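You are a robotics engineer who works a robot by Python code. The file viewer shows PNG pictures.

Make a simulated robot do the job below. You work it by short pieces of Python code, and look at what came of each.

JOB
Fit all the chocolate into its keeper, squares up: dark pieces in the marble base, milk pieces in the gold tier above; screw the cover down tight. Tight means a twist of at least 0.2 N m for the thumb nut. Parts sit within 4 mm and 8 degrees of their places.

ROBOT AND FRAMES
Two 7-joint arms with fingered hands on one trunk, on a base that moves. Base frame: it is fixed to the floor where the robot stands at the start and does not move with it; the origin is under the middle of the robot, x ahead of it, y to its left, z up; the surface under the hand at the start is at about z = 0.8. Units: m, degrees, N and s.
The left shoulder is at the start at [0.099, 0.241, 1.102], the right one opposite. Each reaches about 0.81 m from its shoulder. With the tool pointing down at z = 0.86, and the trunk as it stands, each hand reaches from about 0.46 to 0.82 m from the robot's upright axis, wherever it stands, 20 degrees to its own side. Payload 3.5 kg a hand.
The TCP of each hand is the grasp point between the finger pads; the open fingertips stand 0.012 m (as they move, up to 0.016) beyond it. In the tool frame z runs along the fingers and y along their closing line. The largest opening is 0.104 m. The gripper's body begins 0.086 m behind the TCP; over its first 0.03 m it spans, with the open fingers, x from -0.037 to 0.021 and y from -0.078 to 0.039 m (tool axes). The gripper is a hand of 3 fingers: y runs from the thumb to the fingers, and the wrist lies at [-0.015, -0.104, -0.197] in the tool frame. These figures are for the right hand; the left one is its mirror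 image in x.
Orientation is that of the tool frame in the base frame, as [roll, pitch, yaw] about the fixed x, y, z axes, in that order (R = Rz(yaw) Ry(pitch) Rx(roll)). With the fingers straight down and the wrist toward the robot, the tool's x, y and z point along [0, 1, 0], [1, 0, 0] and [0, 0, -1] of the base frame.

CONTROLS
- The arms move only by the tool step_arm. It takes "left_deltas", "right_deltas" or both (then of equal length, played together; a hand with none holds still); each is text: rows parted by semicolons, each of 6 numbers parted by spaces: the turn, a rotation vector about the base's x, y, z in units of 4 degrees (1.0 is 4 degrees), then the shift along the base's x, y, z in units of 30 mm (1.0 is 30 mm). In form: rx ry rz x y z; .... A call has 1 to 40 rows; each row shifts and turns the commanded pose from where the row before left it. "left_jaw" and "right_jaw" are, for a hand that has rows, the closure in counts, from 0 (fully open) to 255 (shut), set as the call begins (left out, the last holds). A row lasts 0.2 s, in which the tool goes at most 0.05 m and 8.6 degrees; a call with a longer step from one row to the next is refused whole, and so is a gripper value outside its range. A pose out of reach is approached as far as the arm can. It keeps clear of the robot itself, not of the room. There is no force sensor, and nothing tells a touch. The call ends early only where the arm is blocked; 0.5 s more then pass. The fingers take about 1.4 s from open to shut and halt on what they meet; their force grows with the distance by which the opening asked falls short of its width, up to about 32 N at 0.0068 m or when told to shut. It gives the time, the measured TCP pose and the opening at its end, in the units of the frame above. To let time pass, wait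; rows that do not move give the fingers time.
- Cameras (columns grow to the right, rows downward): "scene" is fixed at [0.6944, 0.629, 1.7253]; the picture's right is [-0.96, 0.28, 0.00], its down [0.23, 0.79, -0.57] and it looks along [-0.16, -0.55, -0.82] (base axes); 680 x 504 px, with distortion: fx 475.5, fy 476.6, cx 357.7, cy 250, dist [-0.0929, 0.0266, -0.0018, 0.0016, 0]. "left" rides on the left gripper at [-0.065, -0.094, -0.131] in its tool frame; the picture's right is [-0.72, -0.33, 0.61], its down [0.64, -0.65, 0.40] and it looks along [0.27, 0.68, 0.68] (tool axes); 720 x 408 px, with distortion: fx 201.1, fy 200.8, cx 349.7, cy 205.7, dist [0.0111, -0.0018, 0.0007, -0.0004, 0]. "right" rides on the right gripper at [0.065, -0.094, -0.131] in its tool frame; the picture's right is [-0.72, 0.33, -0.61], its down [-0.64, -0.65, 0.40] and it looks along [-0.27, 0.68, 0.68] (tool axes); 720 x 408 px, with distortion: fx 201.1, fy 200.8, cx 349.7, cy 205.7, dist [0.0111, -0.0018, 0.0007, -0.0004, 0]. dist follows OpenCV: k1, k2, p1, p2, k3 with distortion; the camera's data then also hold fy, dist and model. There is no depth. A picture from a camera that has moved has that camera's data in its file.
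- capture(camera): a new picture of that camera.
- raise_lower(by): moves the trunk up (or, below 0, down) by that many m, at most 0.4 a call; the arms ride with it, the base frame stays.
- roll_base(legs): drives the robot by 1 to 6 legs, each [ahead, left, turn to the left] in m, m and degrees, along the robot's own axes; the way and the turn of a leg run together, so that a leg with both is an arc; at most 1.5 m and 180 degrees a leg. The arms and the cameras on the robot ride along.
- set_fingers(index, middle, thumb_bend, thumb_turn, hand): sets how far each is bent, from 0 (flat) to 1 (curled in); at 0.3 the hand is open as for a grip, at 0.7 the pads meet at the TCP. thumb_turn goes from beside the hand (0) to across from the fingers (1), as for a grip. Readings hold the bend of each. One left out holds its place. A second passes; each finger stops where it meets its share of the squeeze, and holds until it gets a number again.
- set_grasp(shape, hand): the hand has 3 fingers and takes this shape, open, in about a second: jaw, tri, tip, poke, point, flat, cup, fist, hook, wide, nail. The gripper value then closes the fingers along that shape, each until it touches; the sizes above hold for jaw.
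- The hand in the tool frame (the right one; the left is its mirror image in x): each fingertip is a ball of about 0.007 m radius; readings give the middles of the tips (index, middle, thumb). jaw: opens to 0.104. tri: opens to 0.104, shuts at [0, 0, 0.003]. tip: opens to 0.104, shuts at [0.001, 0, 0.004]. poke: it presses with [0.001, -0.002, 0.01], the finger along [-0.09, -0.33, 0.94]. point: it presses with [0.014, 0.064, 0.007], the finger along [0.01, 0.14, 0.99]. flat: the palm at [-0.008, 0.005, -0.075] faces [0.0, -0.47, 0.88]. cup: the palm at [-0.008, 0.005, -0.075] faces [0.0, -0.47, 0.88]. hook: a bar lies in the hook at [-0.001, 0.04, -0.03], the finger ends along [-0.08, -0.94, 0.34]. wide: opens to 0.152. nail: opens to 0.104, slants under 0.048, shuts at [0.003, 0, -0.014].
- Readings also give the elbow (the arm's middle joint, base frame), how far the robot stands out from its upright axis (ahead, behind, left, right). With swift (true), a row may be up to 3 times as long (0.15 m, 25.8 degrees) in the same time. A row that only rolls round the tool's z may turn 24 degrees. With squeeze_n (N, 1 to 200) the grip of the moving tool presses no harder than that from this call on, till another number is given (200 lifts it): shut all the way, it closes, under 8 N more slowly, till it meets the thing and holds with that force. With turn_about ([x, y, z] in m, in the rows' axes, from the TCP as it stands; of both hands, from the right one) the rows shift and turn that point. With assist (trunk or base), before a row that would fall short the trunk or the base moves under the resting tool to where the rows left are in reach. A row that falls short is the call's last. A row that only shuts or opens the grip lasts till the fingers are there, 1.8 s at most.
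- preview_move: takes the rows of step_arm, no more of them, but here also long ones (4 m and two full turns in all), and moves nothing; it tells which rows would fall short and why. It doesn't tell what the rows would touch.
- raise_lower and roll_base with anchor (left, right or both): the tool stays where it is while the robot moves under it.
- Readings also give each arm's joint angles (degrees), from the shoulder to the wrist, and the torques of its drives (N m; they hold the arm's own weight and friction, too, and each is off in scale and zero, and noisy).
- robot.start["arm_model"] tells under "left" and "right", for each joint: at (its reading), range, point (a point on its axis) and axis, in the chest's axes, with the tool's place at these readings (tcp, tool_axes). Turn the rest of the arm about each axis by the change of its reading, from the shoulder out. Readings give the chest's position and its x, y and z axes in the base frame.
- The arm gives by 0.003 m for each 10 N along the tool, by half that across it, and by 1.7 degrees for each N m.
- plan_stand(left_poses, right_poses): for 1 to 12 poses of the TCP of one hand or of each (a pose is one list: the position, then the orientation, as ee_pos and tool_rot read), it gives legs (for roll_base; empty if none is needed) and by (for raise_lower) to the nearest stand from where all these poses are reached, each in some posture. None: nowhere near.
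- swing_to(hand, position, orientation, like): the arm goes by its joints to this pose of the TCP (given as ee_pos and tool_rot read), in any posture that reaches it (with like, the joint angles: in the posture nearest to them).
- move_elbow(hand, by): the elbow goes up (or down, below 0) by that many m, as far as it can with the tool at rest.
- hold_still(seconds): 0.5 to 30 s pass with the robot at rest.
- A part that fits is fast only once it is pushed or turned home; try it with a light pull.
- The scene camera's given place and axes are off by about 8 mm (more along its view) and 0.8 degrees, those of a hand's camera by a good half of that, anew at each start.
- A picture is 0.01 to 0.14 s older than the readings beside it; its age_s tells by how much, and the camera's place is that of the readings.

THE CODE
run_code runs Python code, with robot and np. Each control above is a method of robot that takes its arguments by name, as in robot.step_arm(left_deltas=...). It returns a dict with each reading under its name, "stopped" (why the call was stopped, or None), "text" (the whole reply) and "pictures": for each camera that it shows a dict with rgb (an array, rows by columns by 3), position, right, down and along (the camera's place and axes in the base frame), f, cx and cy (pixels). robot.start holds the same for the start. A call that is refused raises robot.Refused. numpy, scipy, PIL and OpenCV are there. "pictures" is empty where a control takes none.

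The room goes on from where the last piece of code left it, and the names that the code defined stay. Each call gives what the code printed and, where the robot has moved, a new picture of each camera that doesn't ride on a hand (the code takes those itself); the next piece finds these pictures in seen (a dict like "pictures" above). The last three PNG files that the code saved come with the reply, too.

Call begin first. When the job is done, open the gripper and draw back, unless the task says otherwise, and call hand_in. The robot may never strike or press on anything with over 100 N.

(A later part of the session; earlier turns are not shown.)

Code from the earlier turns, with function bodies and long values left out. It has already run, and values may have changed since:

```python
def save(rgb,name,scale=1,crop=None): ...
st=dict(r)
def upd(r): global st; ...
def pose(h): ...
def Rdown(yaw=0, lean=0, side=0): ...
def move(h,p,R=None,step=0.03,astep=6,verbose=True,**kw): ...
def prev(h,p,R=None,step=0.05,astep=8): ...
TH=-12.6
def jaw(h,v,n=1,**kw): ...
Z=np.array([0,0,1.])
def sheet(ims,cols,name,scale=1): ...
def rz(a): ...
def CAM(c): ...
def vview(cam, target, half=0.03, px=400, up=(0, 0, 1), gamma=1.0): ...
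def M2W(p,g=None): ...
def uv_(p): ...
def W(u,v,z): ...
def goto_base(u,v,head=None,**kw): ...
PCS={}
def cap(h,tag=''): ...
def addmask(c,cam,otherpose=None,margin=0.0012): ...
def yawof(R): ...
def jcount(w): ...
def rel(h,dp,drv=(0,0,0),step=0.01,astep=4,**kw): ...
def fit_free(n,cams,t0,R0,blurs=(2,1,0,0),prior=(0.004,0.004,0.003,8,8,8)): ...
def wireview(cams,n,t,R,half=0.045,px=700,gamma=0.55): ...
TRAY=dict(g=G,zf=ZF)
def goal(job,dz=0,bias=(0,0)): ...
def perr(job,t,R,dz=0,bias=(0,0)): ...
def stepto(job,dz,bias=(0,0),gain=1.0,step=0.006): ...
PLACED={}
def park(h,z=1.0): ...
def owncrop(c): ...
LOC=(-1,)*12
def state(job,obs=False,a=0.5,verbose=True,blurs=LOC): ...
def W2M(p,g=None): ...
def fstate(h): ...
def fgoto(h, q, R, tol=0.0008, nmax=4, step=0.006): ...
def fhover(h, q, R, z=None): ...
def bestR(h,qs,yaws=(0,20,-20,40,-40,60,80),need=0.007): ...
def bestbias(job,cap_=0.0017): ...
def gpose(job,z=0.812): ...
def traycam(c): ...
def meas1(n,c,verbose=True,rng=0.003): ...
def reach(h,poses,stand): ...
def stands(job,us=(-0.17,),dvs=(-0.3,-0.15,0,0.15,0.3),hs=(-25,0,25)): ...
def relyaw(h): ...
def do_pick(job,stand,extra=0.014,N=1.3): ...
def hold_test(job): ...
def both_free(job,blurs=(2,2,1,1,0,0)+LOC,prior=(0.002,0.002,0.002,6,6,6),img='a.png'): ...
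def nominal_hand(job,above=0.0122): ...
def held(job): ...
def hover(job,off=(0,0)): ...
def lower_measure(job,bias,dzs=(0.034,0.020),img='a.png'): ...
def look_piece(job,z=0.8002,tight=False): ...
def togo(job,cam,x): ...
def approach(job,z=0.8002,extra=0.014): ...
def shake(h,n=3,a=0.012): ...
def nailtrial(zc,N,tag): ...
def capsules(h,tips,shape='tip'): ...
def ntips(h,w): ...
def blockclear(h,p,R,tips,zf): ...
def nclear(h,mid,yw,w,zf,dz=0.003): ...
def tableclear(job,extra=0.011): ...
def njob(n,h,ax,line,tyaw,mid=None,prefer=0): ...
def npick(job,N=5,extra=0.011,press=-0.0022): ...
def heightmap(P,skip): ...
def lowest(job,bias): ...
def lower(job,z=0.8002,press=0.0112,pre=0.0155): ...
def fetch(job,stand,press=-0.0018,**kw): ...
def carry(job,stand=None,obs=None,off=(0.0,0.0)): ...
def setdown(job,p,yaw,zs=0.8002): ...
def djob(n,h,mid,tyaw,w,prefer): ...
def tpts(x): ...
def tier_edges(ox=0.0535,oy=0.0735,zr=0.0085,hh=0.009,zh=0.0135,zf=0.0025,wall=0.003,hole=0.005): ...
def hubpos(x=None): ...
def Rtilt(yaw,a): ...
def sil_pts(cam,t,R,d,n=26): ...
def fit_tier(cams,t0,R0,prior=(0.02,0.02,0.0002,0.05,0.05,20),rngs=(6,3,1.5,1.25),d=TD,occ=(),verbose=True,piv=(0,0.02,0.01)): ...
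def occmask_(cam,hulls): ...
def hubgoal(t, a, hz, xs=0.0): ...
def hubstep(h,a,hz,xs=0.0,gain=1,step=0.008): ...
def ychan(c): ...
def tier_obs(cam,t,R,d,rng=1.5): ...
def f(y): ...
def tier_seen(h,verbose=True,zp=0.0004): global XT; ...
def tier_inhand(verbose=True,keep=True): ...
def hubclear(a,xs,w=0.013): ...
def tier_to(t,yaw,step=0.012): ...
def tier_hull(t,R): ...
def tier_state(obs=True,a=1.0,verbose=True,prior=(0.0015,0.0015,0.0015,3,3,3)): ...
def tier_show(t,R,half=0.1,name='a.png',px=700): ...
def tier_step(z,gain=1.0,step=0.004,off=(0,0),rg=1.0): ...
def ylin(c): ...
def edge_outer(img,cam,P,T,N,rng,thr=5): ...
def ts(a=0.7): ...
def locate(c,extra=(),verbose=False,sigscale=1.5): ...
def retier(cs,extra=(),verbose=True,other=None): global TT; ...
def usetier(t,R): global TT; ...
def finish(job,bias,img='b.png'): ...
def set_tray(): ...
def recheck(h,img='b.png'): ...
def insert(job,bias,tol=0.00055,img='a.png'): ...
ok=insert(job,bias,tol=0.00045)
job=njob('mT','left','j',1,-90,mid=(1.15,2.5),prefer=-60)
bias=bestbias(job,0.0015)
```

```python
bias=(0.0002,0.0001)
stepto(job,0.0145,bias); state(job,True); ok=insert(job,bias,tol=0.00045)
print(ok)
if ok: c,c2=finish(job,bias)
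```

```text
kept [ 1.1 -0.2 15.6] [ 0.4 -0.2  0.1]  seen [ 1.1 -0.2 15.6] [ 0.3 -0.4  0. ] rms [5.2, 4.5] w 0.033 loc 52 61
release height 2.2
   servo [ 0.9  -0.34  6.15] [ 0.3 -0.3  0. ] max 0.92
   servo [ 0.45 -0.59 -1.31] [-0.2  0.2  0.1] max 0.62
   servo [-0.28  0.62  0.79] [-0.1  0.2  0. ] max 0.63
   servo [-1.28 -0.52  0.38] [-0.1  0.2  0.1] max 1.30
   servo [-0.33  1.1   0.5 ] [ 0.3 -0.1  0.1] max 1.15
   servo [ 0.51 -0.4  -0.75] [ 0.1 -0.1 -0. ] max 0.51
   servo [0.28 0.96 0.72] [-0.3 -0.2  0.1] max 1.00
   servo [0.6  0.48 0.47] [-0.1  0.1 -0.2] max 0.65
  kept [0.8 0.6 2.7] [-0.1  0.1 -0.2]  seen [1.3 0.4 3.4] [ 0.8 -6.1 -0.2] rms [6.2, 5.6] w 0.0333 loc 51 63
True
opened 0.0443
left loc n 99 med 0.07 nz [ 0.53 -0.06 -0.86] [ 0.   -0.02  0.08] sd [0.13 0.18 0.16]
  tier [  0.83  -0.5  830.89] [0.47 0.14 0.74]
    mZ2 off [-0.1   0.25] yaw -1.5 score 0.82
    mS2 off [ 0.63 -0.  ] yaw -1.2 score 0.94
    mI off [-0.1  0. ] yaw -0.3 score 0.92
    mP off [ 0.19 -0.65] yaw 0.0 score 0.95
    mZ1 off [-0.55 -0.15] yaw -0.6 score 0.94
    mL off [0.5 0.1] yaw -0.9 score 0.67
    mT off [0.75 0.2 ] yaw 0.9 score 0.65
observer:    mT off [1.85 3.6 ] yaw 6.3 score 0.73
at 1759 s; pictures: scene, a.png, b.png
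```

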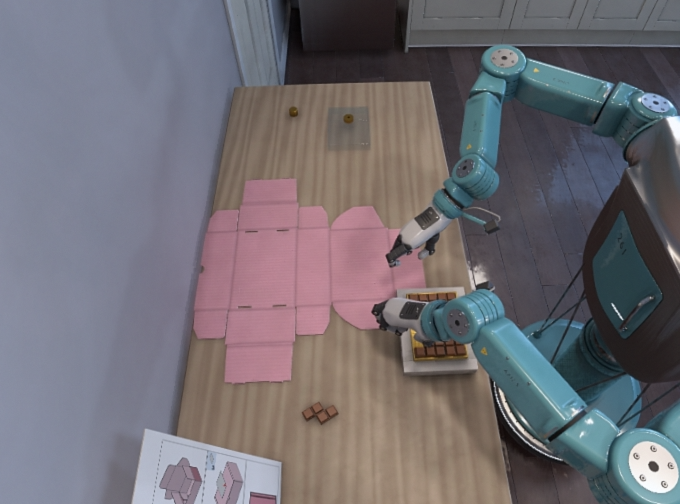

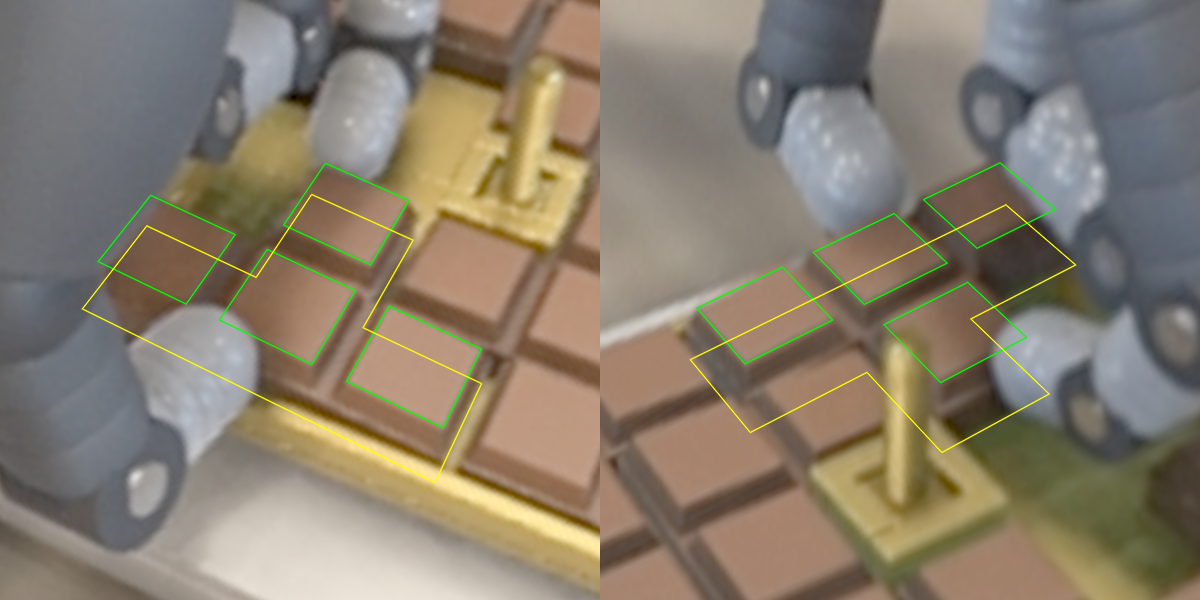

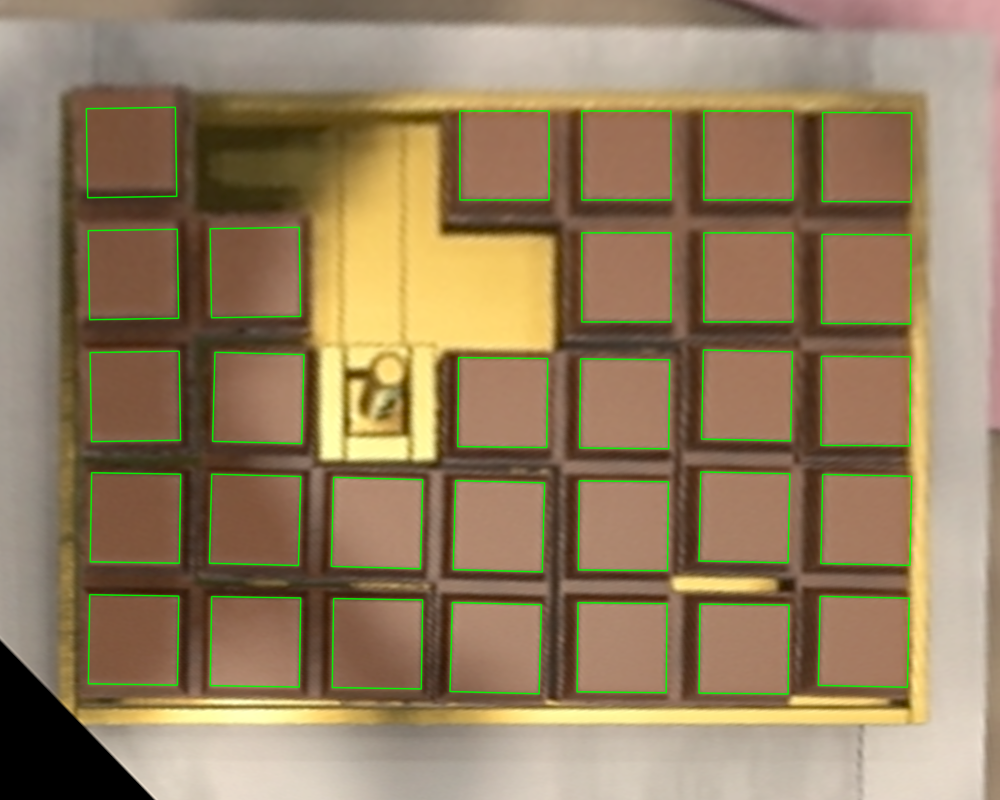

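```python
cams=[traycam(c),traycam(c2)]
for cm in cams: cm.pop('rim',None)
t0,R0=job['seen']
t,R,x,sd,infos=fit_free('mT',cams,t0,R0,(1,1)+LOC,(0.002,0.002,0.002,4,4,4)); e,a=perr(job,t,R); print(np.round(e*1e3,2),np.round(a,1),[round(i['rms'],1) for i in infos])
C=np.array([[i*0.02+a_,j*0.02+b_,0] for i,j in PCS['mT']['cells'] for a_ in(-.0094,.0094) for b_ in(-.0094,.0094)])@R.T+t; M=W2M(C,TRAY['g'])-[0,0,TRAY['zf']]
print(np.round(M[np.argsort(M[:,0])[[0,1,-2,-1]]]*1e3,1))
sheet(wireview(cams,'mT',t,R,px=600),2,'a.png'); TILT=(t,R)
```

```text
[1.35 0.28 3.85] [ 1.2 -6.4  0.6] [4.4, 4.7]
[[-8.  69.4  0.9]
 [-7.8 50.6  0.5]
 [50.4 69.9  7.4]
 [50.6 51.1  7. ]]
at 1759 s; pictures: a.png
```

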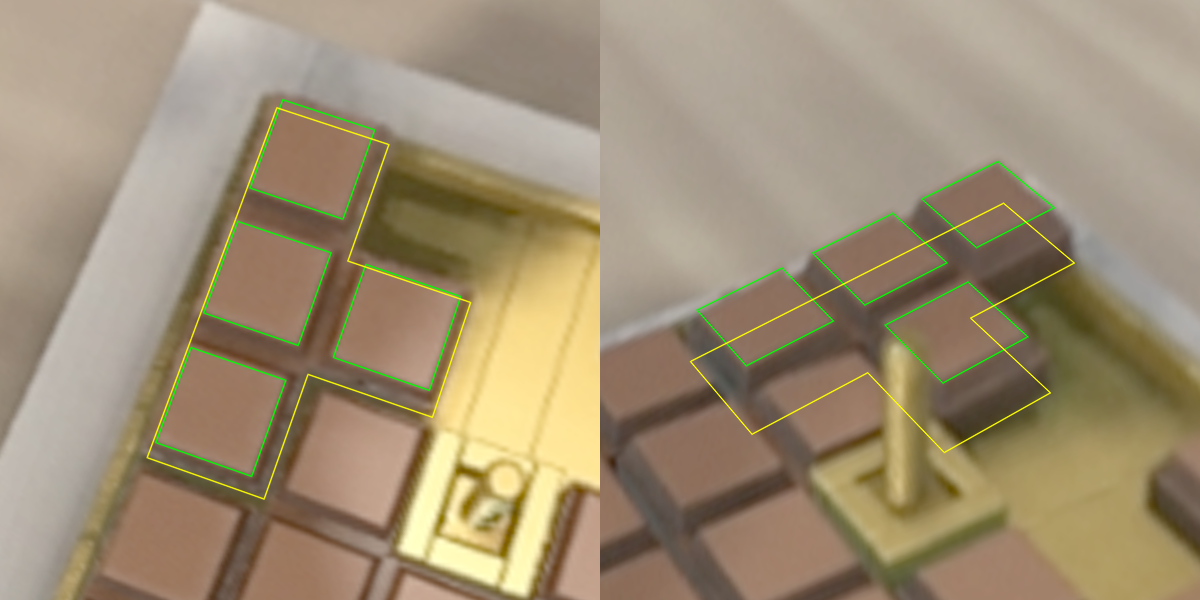

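```python
h='left'; upd(robot.set_grasp(shape='poke',hand=h))
zf=TRAY['zf']; q=np.array([0.0605,0.0605,zf+0.0146]); R=bestR(h,[q]); print(yawof(R))
fhover(h,q,R,z=zf+0.032); fgoto(h,q+0.008*Z,R,tol=0.001,nmax=2); cc,f=fgoto(h,q,R,tol=0.0009,nmax=3,step=0.004); print(np.round((f-[0,0,zf])*1e3,1))
Rt=rz(TRAY['g'][3]); ims=[]
for it in range(8):
    rem=f[0]-0.0553
    if rem<0.0003: break
    stp=rem-0.0012 if rem>0.002 else 0.0006
    rel(h,Rt@[-stp,0.3*(q[1]-f[1]),0.3*(q[2]-f[2])],step=0.0012); cc,cam,f=fstate(h); print(np.round((f-[0,0,zf])*1e3,1))
c2=cap('right'); ims=[vview(CAM(x),M2W([0.04,0.06,zf+0.01],TRAY['g']),0.04,600,gamma=0.7)['rgb'] for x in(cc,c2)]; sheet(ims,2,'a.png')
```

```text
-14.145085563594398
left at [0.5015 0.3305 0.8907] err mm [-2.  -1.3 -2.3] deg [0.12 0.07 0.05]
[60.2 60.  14.9]
[56.8 59.5 14.9]
[55.9 59.4 13.8]
[54.8 60.6 14.5]
at 1768 s; pictures: scene, a.png
```

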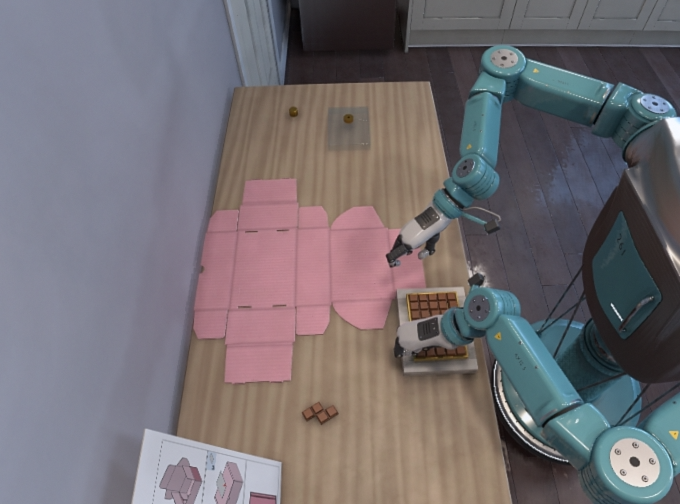

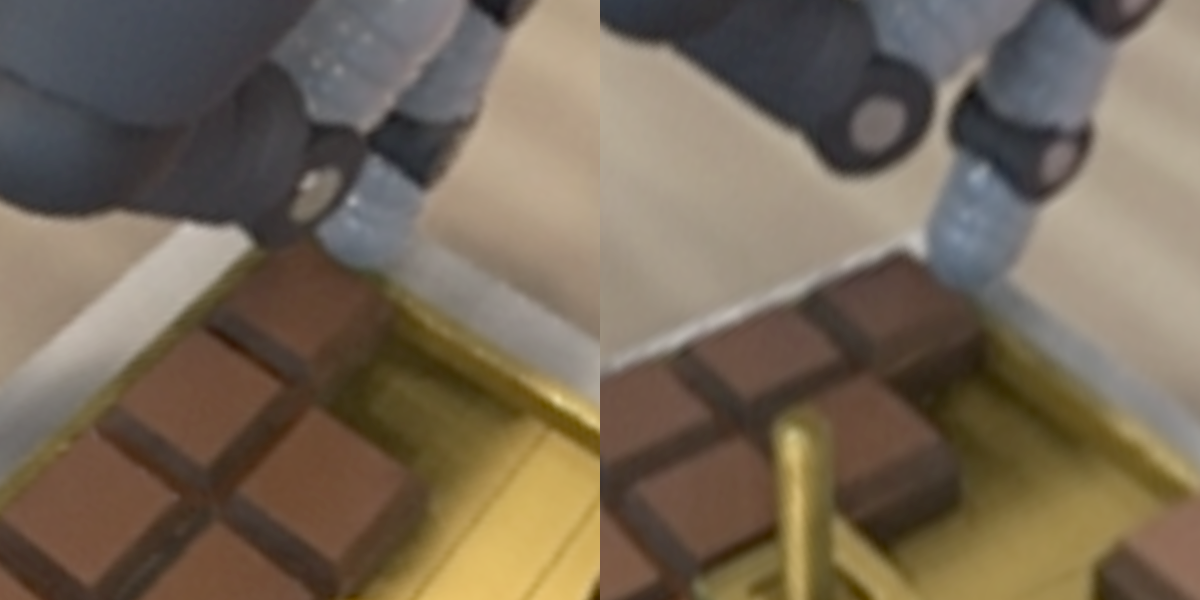

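```python
rel(h,Rt@[0.003,0,0.003],step=0.002); rel(h,[0,0,0.03],step=0.008)
PLACED['mT']=goal(job,0,(0,0)); c,c2=recheck(h)
keep=dict(PLACED); print('observer')
for n in('mT','mL'): meas1(n,c2)
PLACED.update(keep)
```

```text
left loc n 101 med 0.05 nz [ 1.01 -0.08  0.64] [-0.02  0.    0.09] sd [0.14 0.17 0.15]
  tier [  0.85  -0.47 830.8 ] [0.48 0.17 0.74]
    mZ2 off [-0.1   0.25] yaw -1.5 score 0.81
    mS2 off [ 0.63 -0.  ] yaw -0.9 score 0.94
    mI off [-0.1  0.1] yaw 0.0 score 0.92
    mP off [ 0.19 -0.75] yaw 0.0 score 0.95
    mZ1 off [-0.55 -0.15] yaw -0.6 score 0.93
    mL off [0.4 0.2] yaw -0.9 score 0.65
    mT off [-0.55 -0.  ] yaw 0.0 score 0.70
observer
    mT off [-0.45  0.3 ] yaw 0.0 score 0.89
    mL off [-0.   0.5] yaw -0.0 score 0.84
at 1772 s; pictures: scene, b.png
```

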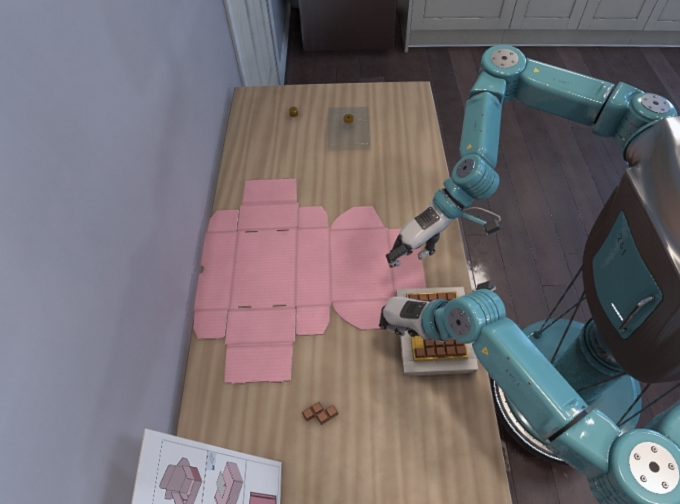

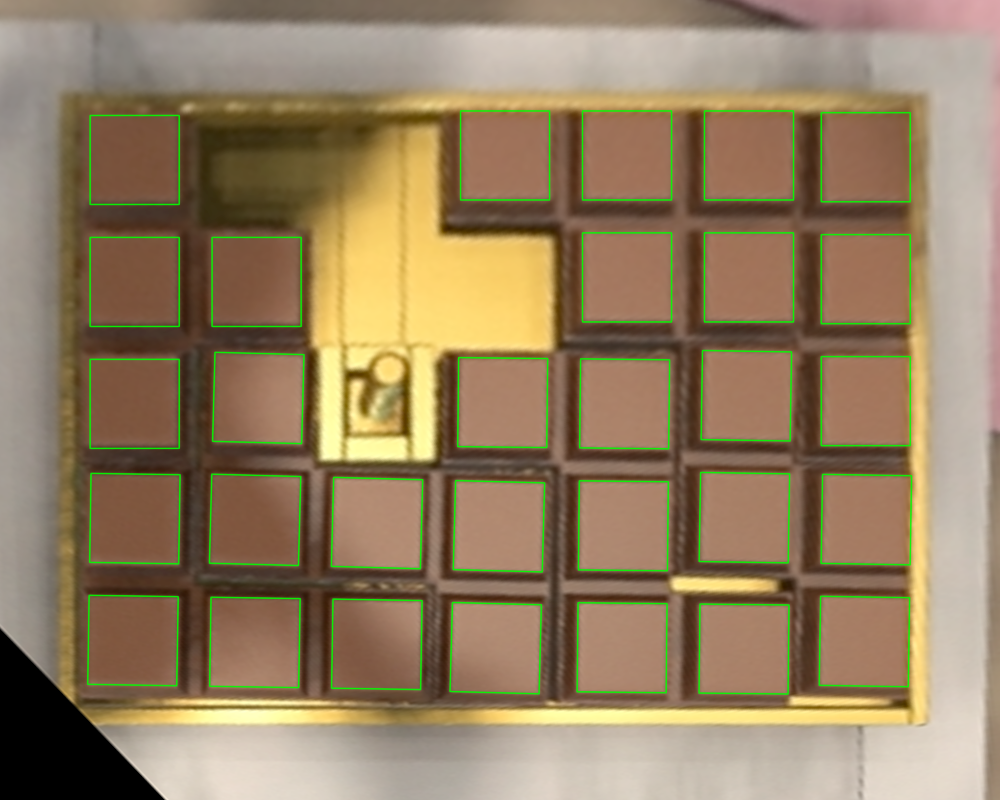

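```python
job=njob('mS1','right','j',1,90,prefer=30)
stands(job,us=(-0.10,),dvs=(0,0.05,0.1),hs=(0,))
ok=reach('right',[(gpose(job,0.9)[0],gpose(job)[1]),(gpose(job,0.797)[0],gpose(job)[1])],(-0.09,0.57,0)); print(ok)
if ok[0]:
    fetch(job,(-0.09,0.57,0))
    bias=bestbias(job,0.0015)
```

```text
mS1 right pickyaw 29 at [0.588 0.527] near {} rod 9
mS1 right pickyaw 29 [0.588 0.527]
  u -0.1 head 0 [(0, 'ok'), (0.05, 'ok'), (0.1, 'ok')]
(True, 'every row is in reach')
left at [0.5018 0.4714 1.0038] err mm [-1.7 -1.3  3.8] deg [-0.04  0.36 -0.3 ]
STOPPED: stopped in leg 1: the robot was blocked (the scanner: something stands in an arm's way); the commanded pose is now the measured one
base [-0.0929  0.5446] -12.5
piece [  0.7033   0.375    0.8008 106.4801] spread [0.3 0.3 0.5 0.1] rms 3.5
down: above -1.3 xy [-0.8  0.4] w 49.1 tries 2
widths 32.5 32.6 32.6 (piece 38.8)
bias [0. 0.] {'wall': np.float64(1.1), 'post': np.float64(1.3), 'mZ2': np.float64(1.0), 'mP': np.float64(1.4), 'mZ1': np.float64(1.4), 'mT': np.float64(1.2)}
at 1802 s; pictures: scene, hold.png
```

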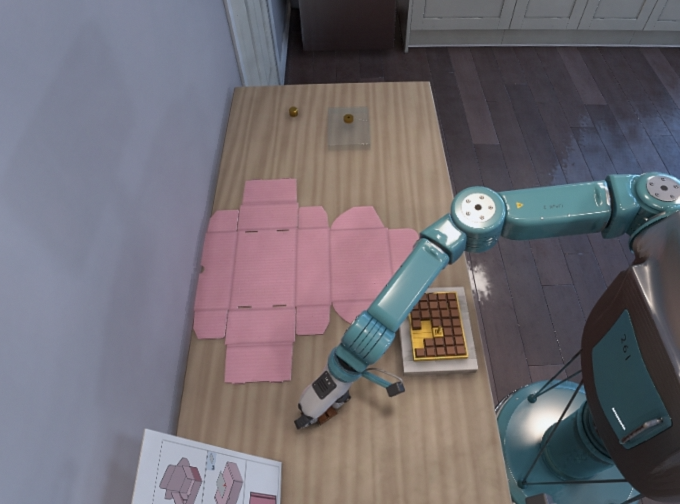

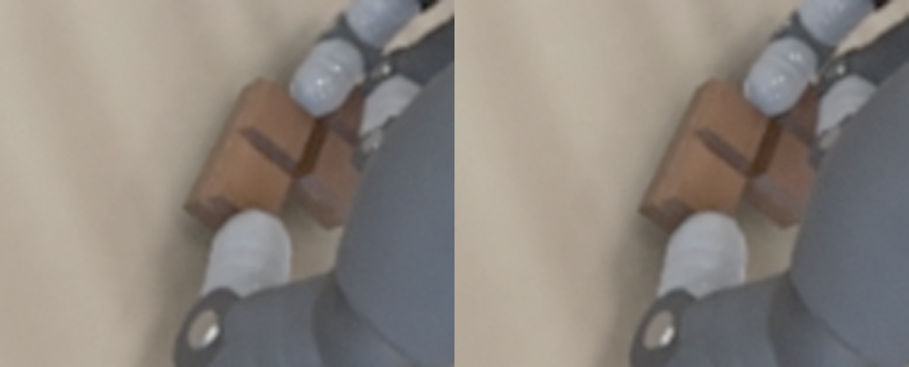

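```python
cl=cap('left'); save(cl['rgb'],'a.png',2); print(uv_(pose('left')[0]),pose('left')[0][2],uv_(np.array(st['left_elbow'])),st['left_elbow'][2],st['stands out'] if 'stands out' in st else '')
```

```text
[0.4603 0.7783] 1.0041 [0.1829 1.0277] 1.1458 [0.744, 0.24, 0.546, 0.335]
at 1802 s; pictures: a.png
```

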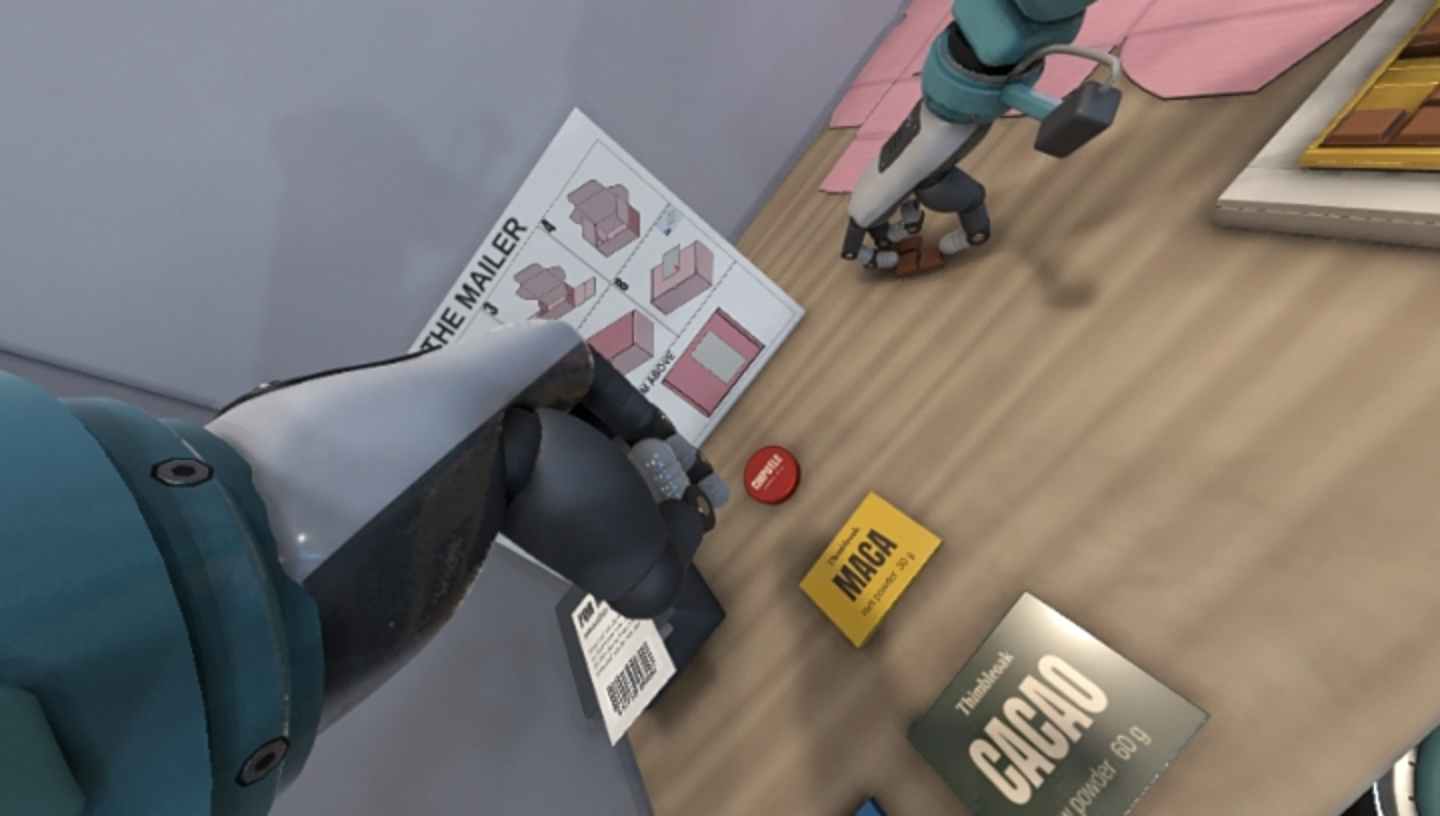

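```python
carry(job,obs=dict(du=-0.075,dv=0.17,dz=0.17,yaw=32,lean=12))
lower_measure(job,bias)
```

```text
right at [0.6916 0.3842 0.8583] err mm [-1.7 -1.7  2.3] deg [0. 0. 0.]
Traceback (most recent call last):
  File "code152", line 1, in <module>
    carry(job,obs=dict(du=-0.075,dv=0.17,dz=0.17,yaw=32,lean=12))
    ~~~~~^^^^^^^^^^^^^^^^^^^^^^^^^^^^^^^^^^^^^^^^^^^^^^^^^^^^^^^^
  File "code73", line 8, in carry
    move(h,[p[0],p[1],zc],None,step=0.01,verbose=False); held(job)
                                                         ~~~~^^^^^
  File "code60", line 4, in held
    if w<job['w']-0.009: raise RuntimeError('piece lost, width %.4f'%w)
                         ^^^^^^^^^^^^^^^^^^^^^^^^^^^^^^^^^^^^^^^^^^^^^^
RuntimeError: piece lost, width 0.0136
at 1804 s; pictures: scene
```

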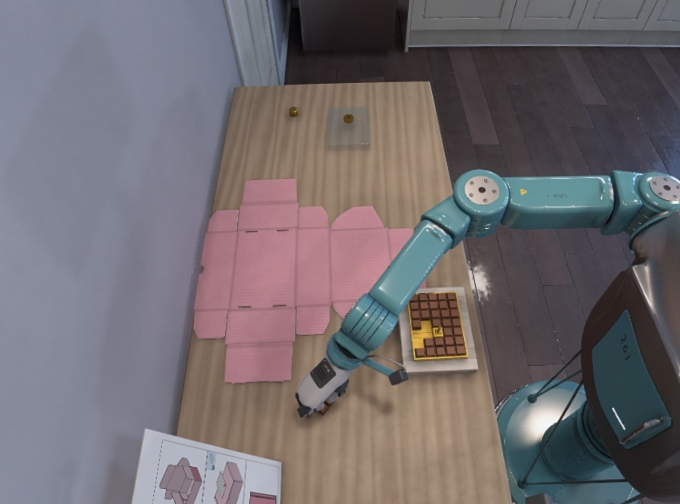

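```python
cr=cap('right'); cl=cap('left'); print(st['right_width']); P=pose('right')[0]*[1,1,0]+0.82*Z
sheet([vview(CAM(cr),P,0.07,600,gamma=0.8)['rgb'],vview(CAM(cl),P,0.07,600,gamma=0.8)['rgb']],2,'a.png')
```

```text
0.0136
at 1804 s; pictures: a.png
```

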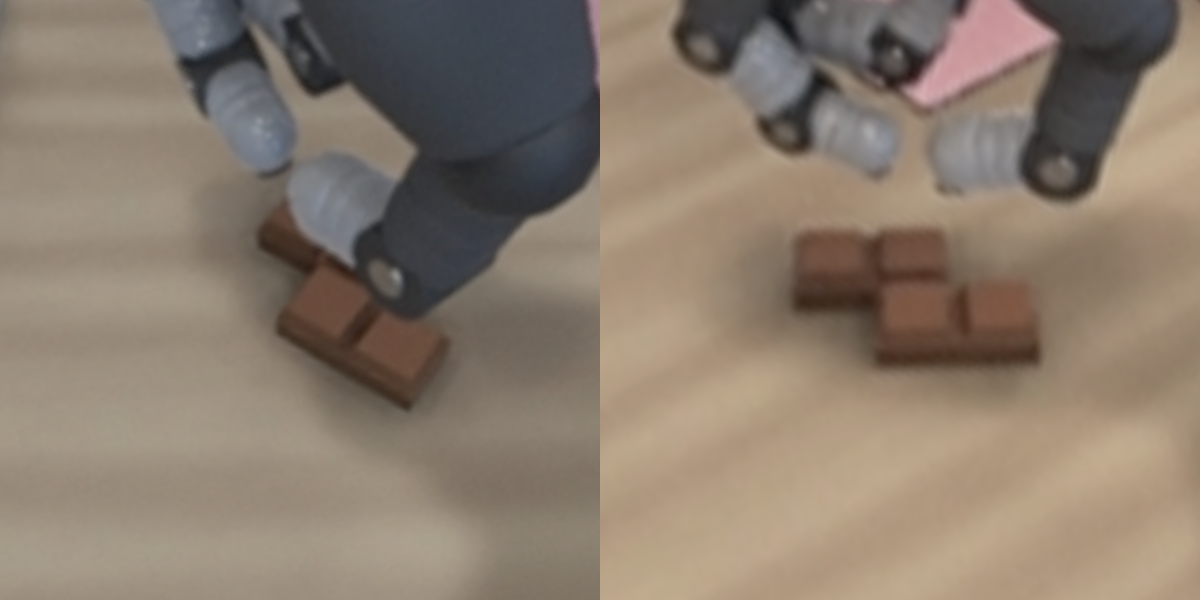

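```python
h='right'; jaw(h,jcount(0.049)); rel(h,[0,0,0.015],step=0.008)
job=njob('mS1','right','j',1,90,mid=(1.12,0.5),prefer=30)
print(look_piece(job)[2:]); print(look_piece(job)[2:])
npick(job,press=-0.003)
cs=[job['c0'],cap(h)]; rel(h,[0,0,0.008],step=0.004); shake(h,3,0.008); upd(robot.hold_still(seconds=5)); cs.append(cap(h)); print(st['right_width'])
sheet([owncrop(c) for c in cs],3,'hold.png',0.7)
```

```text
mS1 right pickyaw 29 at [0.587 0.53 ] near {} rod 7
(array([  0.708 ,   0.3748,   0.8002, 121.169 ]), array([0.0001, 0.0001, 0.0002, 0.2562]), 5.786218313900279)
(array([  0.706 ,   0.3711,   0.8001, 126.4568]), array([0.0002, 0.0001, 0.0002, 0.3085]), 6.250263035509097)
right at [0.6879 0.3763 0.8822] err mm [ 0.4 -3.  -2. ] deg [-0.    0.    0.34]
piece [  0.7053   0.3611   0.8005 127.3915] spread [0.7 0.3 0.5 0.6] rms 3.2
down: above -4.1 xy [-1.1  1.2] w 49.3 tries 2
widths 33.3 32.9 32.9 (piece 38.8)
0.0332
at 1830 s; pictures: scene, hold.png
```

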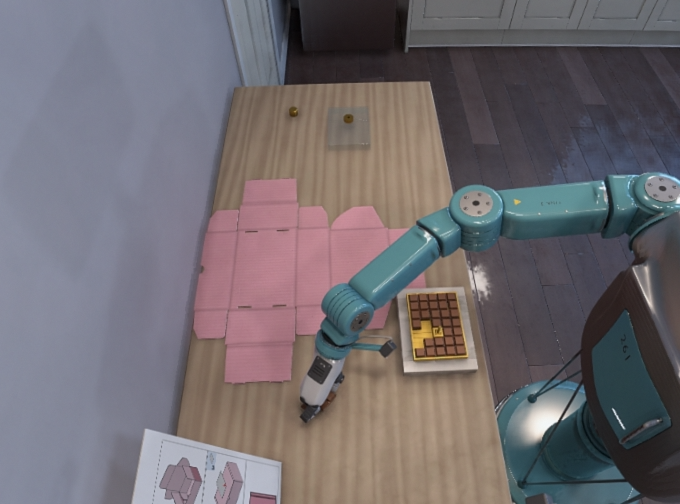

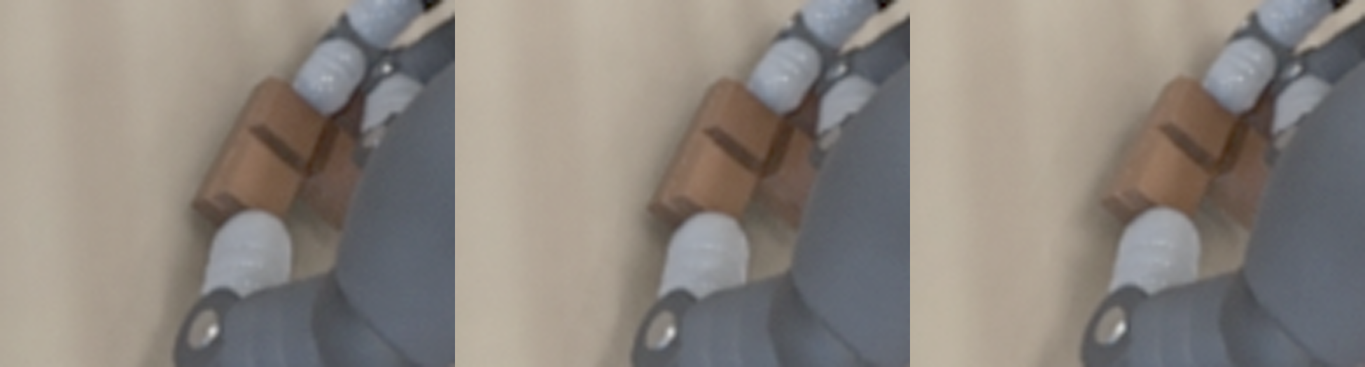

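```python
move('left',W(0.50,0.68,0.88),Rdown(TH-40,12),verbose=False)
def twofit():
    c1=cap('right'); c2=cap('left'); cam=addmask(c1,CAM(c1)); cam2=addmask(c2,CAM(c2),(cam['tcp'],cam['R']))
    t0=cam['tcp']+cam['R']@job['th']; R0=cam['R']@job['Rh']
    t,R,x,sd,infos=fit_free('mS1',[cam,cam2],t0,R0,(2,1,1)+LOC,(0.002,0.002,0.002,10,10,5)); print(np.round(x[:3]*1e3,1),np.round(x[3:],1),np.round(sd[3:],1),[round(i['rms'],1) if i else None for i in infos],st['right_width'])
    return wireview([cam,cam2],'mS1',t,R,px=550)
ims=twofit(); shake('right',3,0.008); upd(robot.hold_still(seconds=5)); ims+=twofit(); sheet(ims,2,'a.png')
```

```text
[-0.1 -1.4 -1.6] [-2.3 -1.7 -2.7] [0.5 0.3 0.2] [4.3, 3.9] 0.033
[ 0.1 -1.4 -1.3] [-3.4 -2.2 -1.5] [0.5 0.3 0.2] [4.2, 3.8] 0.0327
at 1840 s; pictures: scene, a.png
```

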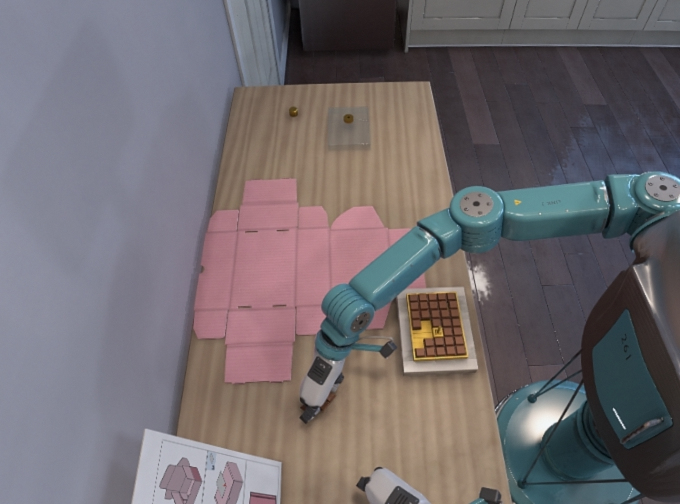

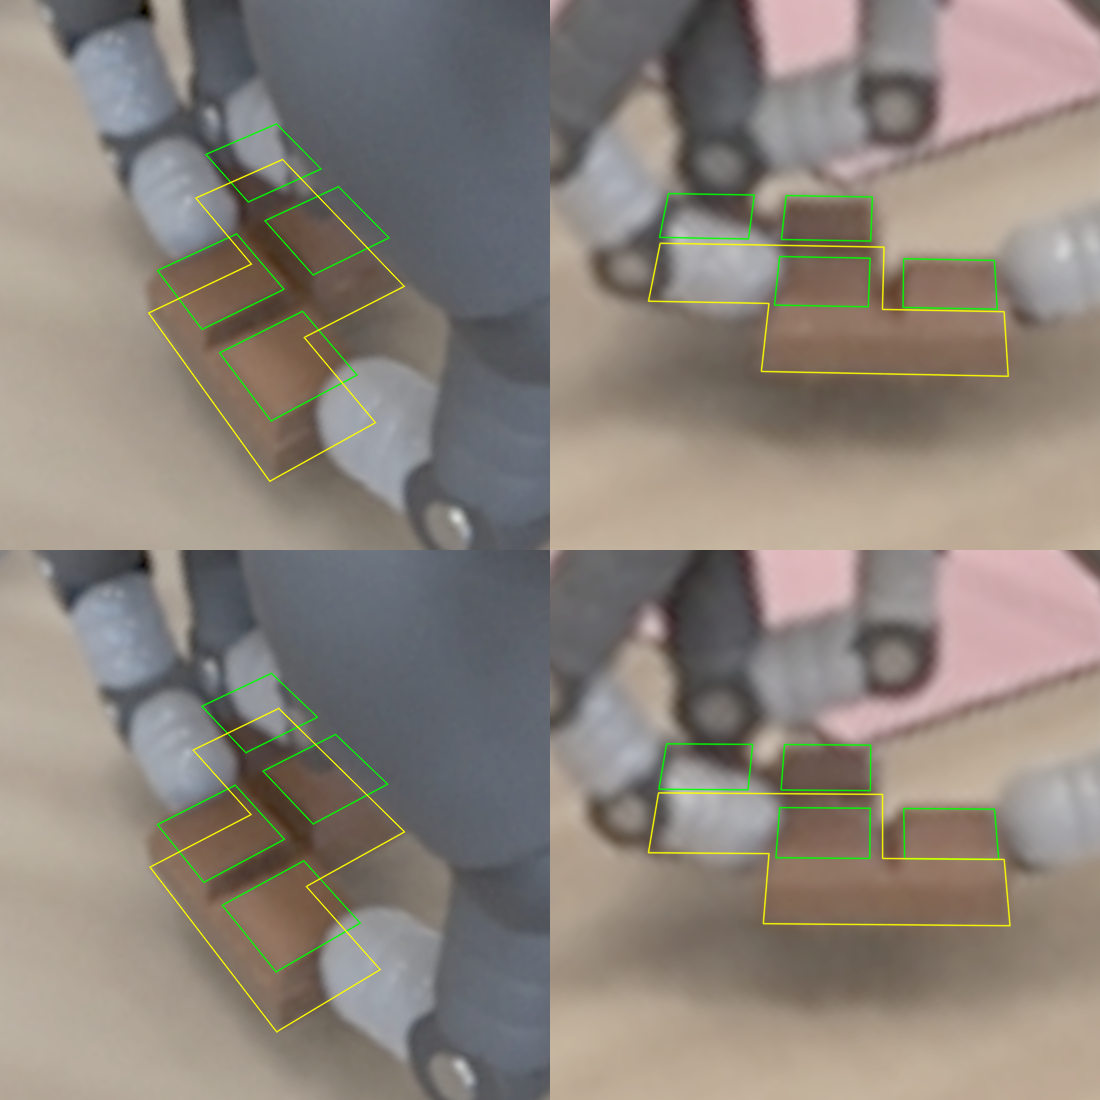

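```python
move('left',W(0.48,0.68,0.99),Rdown(TH-30),verbose=False); print(uv_(np.array(st['left_elbow'])))
carry(job,obs=dict(du=-0.075,dv=0.17,dz=0.17,yaw=32,lean=12))
lower_measure(job,bias)
```

```text
[0.2351 0.9714]
right at [0.6886 0.3669 0.8525] err mm [ 0.2  0.7 -3.5] deg [-0.14  0.02  0.1 ]
base [-0.1696  0.4202] -12.7
left at [0.525  0.4338 0.9388] err mm [-0.9  2.7  1.4] deg [0.07 0.07 0.2 ]
  kept [-1.1 -0.2 33.1] [-0.2 -0.1  0. ]  seen [ 0.8 -1.1 32.2] [-0.7 -3.  -0.7] rms [3.5, 3.5] w 0.0327 loc 72 70
  kept [-1.   0.1 20.4] [-0.   0.4  0. ]  seen [-1.2 -0.7 20.4] [ 1.5 -0.1 -1.2] rms [3.6, 3.8] w 0.0324 loc 65 72
at 1854 s; pictures: scene, a.png
```

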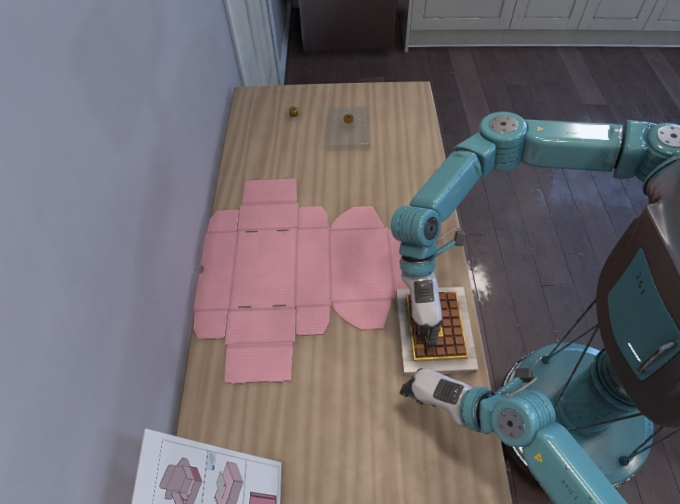

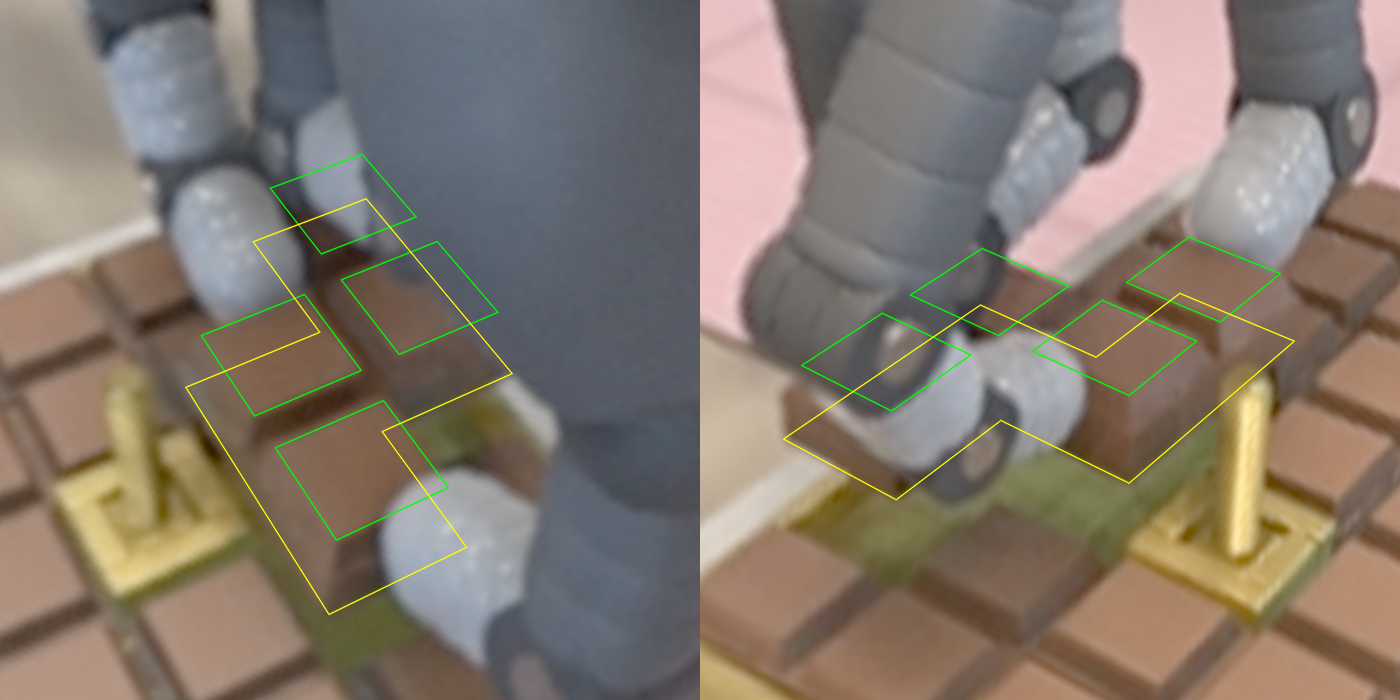

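```python
bias=(-0.0002,-0.0003)
stepto(job,0.0155,bias); state(job,True,a=0.7); stepto(job,0.0135,bias); state(job,True); ok=insert(job,bias,tol=0.00045)
print(ok)
if ok: c,c2=finish(job,bias)
```

```text
kept [ 0.6 -0.9 15.8] [0.1 0.2 0. ]  seen [ 0.7 -1.  15.8] [ 0.  -0.4 -0.1] rms [3.3, 3.6] w 0.0326 loc 66 73
  kept [ 0.7 -0.1 12.8] [ 0.1 -0.3 -0. ]  seen [ 1.  -0.2 12.8] [ 0.1 -0.7 -0.5] rms [3.1, 3.3] w 0.0326 loc 65 72
release height 9.5
   servo [1.01 0.18 1.81] [ 0.1 -0.5 -0.2] max 1.14
   servo [-0.24  0.23  0.59] [ 0.  -0.  -0.2] max 0.36
   servo [-0.37  0.16  0.25] [-0.4 -0.1  0.2] max 0.49
  kept [-0.6 -0.1  9.7] [-0.4 -0.1  0.2]  seen [-0.7 -0.3  9.8] [-0.3  0.1 -0.3] rms [3.3, 3.2] w 0.0326 loc 65 72
True
opened 0.0451
right loc n 102 med 0.06 nz [-0.14  0.11 -0.95] [ 0.01 -0.02  0.11] sd [0.15 0.17 0.16]
  tier [  0.81  -0.27 830.94] [0.52 0.17 0.64]
    mZ2 off [-0.2   0.05] yaw -1.2 score 0.94
    mS2 off [ 0.73 -0.2 ] yaw -0.9 score 0.90
    mI off [-0.1 -0. ] yaw 0.0 score 0.91
    mP off [ 0.09 -0.85] yaw 0.0 score 0.93
    mZ1 off [-0.55 -0.45] yaw -0.6 score 0.93
    mL off [ 0.2 -0.1] yaw -0.9 score 0.93
    mT off [-0.35  0.1 ] yaw 0.0 score 0.95
    mS1 off [-0.95 -0.75] yaw 0.3 score 0.95
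observer:    mS1 off [-0.75 -0.95] yaw 0.0 score 0.96
at 1863 s; pictures: scene, a.png, b.png
```

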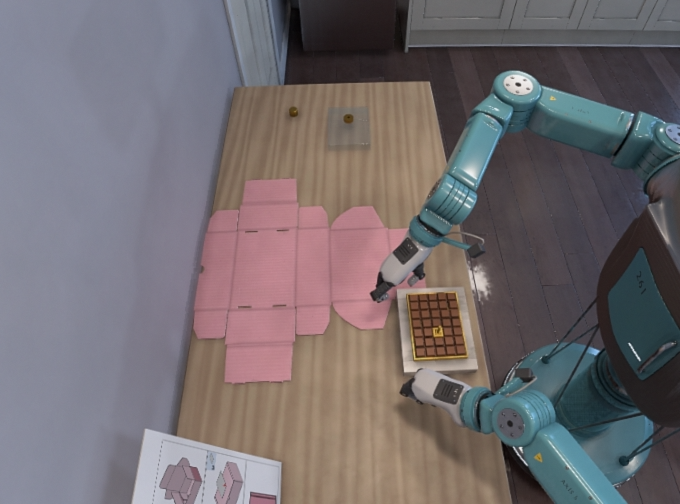

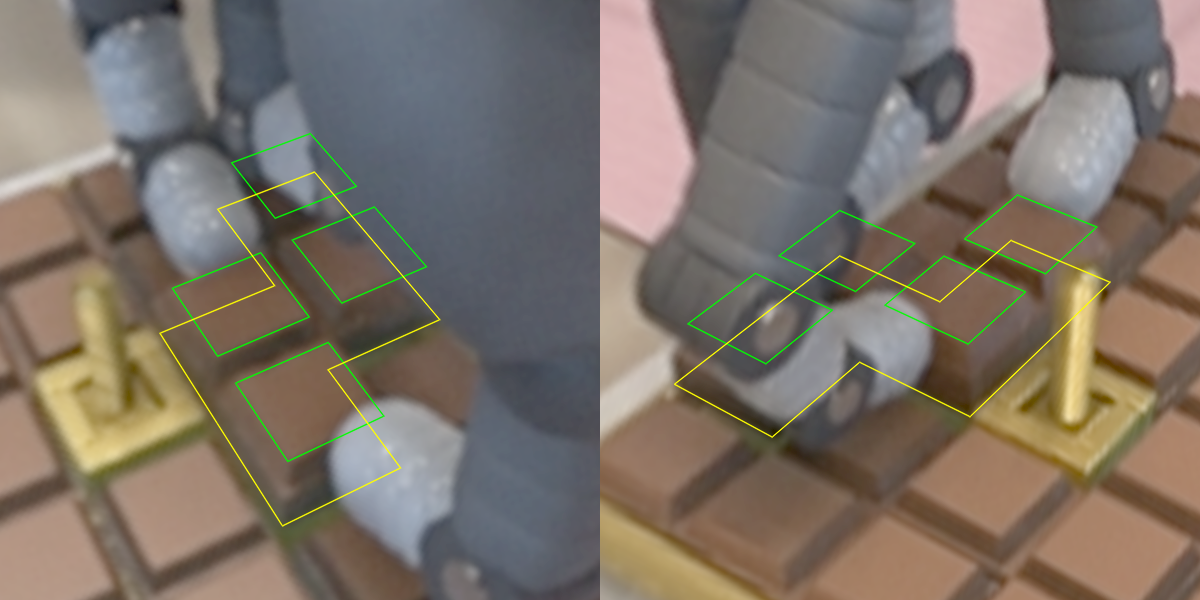

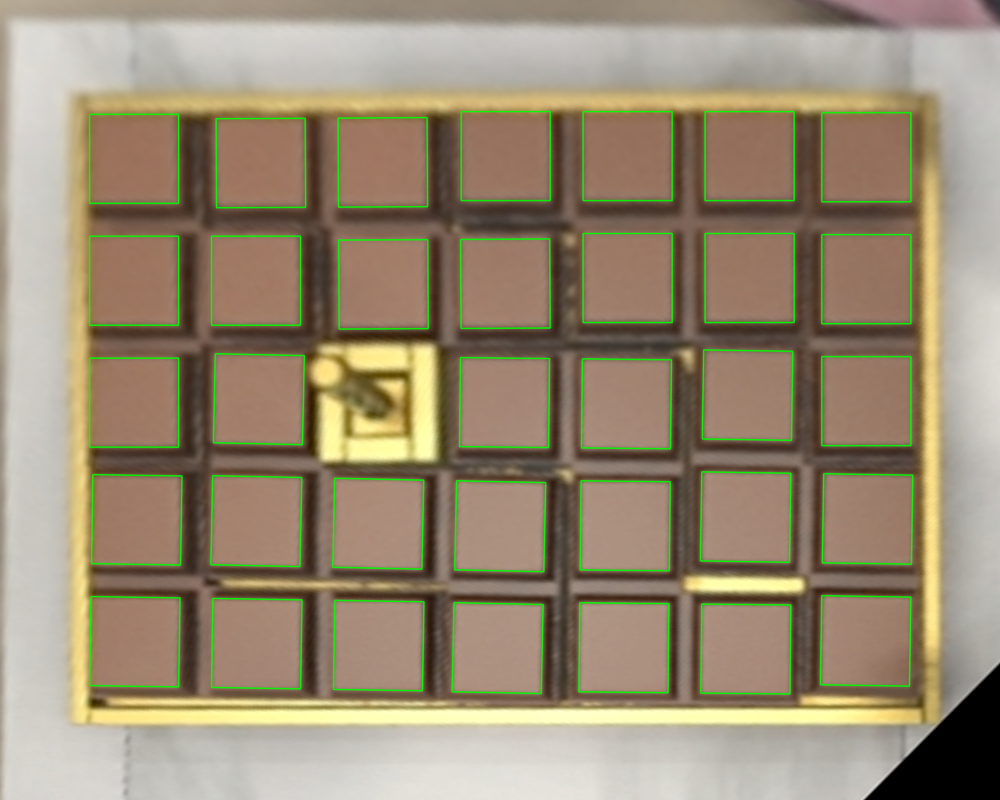

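```python
keep=dict(PLACED)
for n in keep:
    if n[0]=='m': meas1(n,c2)
PLACED.update(keep)
save(vview(CAM(c2),M2W([0,0,0.84]),0.085,900,gamma=0.7)['rgb'],'b.png')
park('left'); park('right'); goto_base(-0.15,-0.2)
h='right'; jaw(h,jcount(0.045))
Pc=np.array([0.4435,-0.358,0.815]); Pn=np.array([0.575,-0.475,0.809]); CP=[]
for (u,v,z,yaw,lean,side) in [(0.56,-0.36,0.93,0,0,0),(0.58,-0.28,0.93,35,0,0),(0.50,-0.36,0.87,0,20,0),(0.56,-0.36,0.87,60,20,0),(0.55,-0.20,0.88,-25,15,0),(0.64,-0.40,0.85,0,20,0),(0.66,-0.38,0.88,20,5,0)]:
    p=W(u,v,z); R=Rdown(TH+yaw,lean,side); t=prev(h,p,R)
    if 'every row' not in t: print('skip',u,v,yaw,t[:120]); continue
    move(h,p,R,verbose=False); CP.append(cap(h,'cover'))
sheet([vview(CAM(c),Pc,0.105,520,gamma=0.8)['rgb'] for c in CP[:6]],3,'a.png')
```

```text
mZ2 off [-0.4  -0.25] yaw -1.2 score 0.88
    mS2 off [ 0.73 -1.15] yaw -1.2 score 0.66
    mI off [-0.3  -0.65] yaw 0.0 score 0.61
    mP off [ 0.19 -1.2 ] yaw 0.0 score 0.94
    mZ1 off [-0.65 -0.75] yaw -0.9 score 0.84
    mL off [-0.  -0.1] yaw -0.9 score 0.89
    mT off [-0.35  0.2 ] yaw 0.0 score 0.95
    mS1 off [-0.75 -0.95] yaw 0.0 score 0.96
right at [0.4963 0.224  0.9389] err mm [-3.4  0.9 -1.1] deg [-0.1  -0.03  0.  ]
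base [-0.1493 -0.2025] -12.1
skip 0.66 -0.38 20 right hand would fall short: row 4 (row 4: the arm is stretched; short by 0.009 m and 5.0 degrees; the last pose is in r
at 1887 s; pictures: scene, b.png, a.png
```

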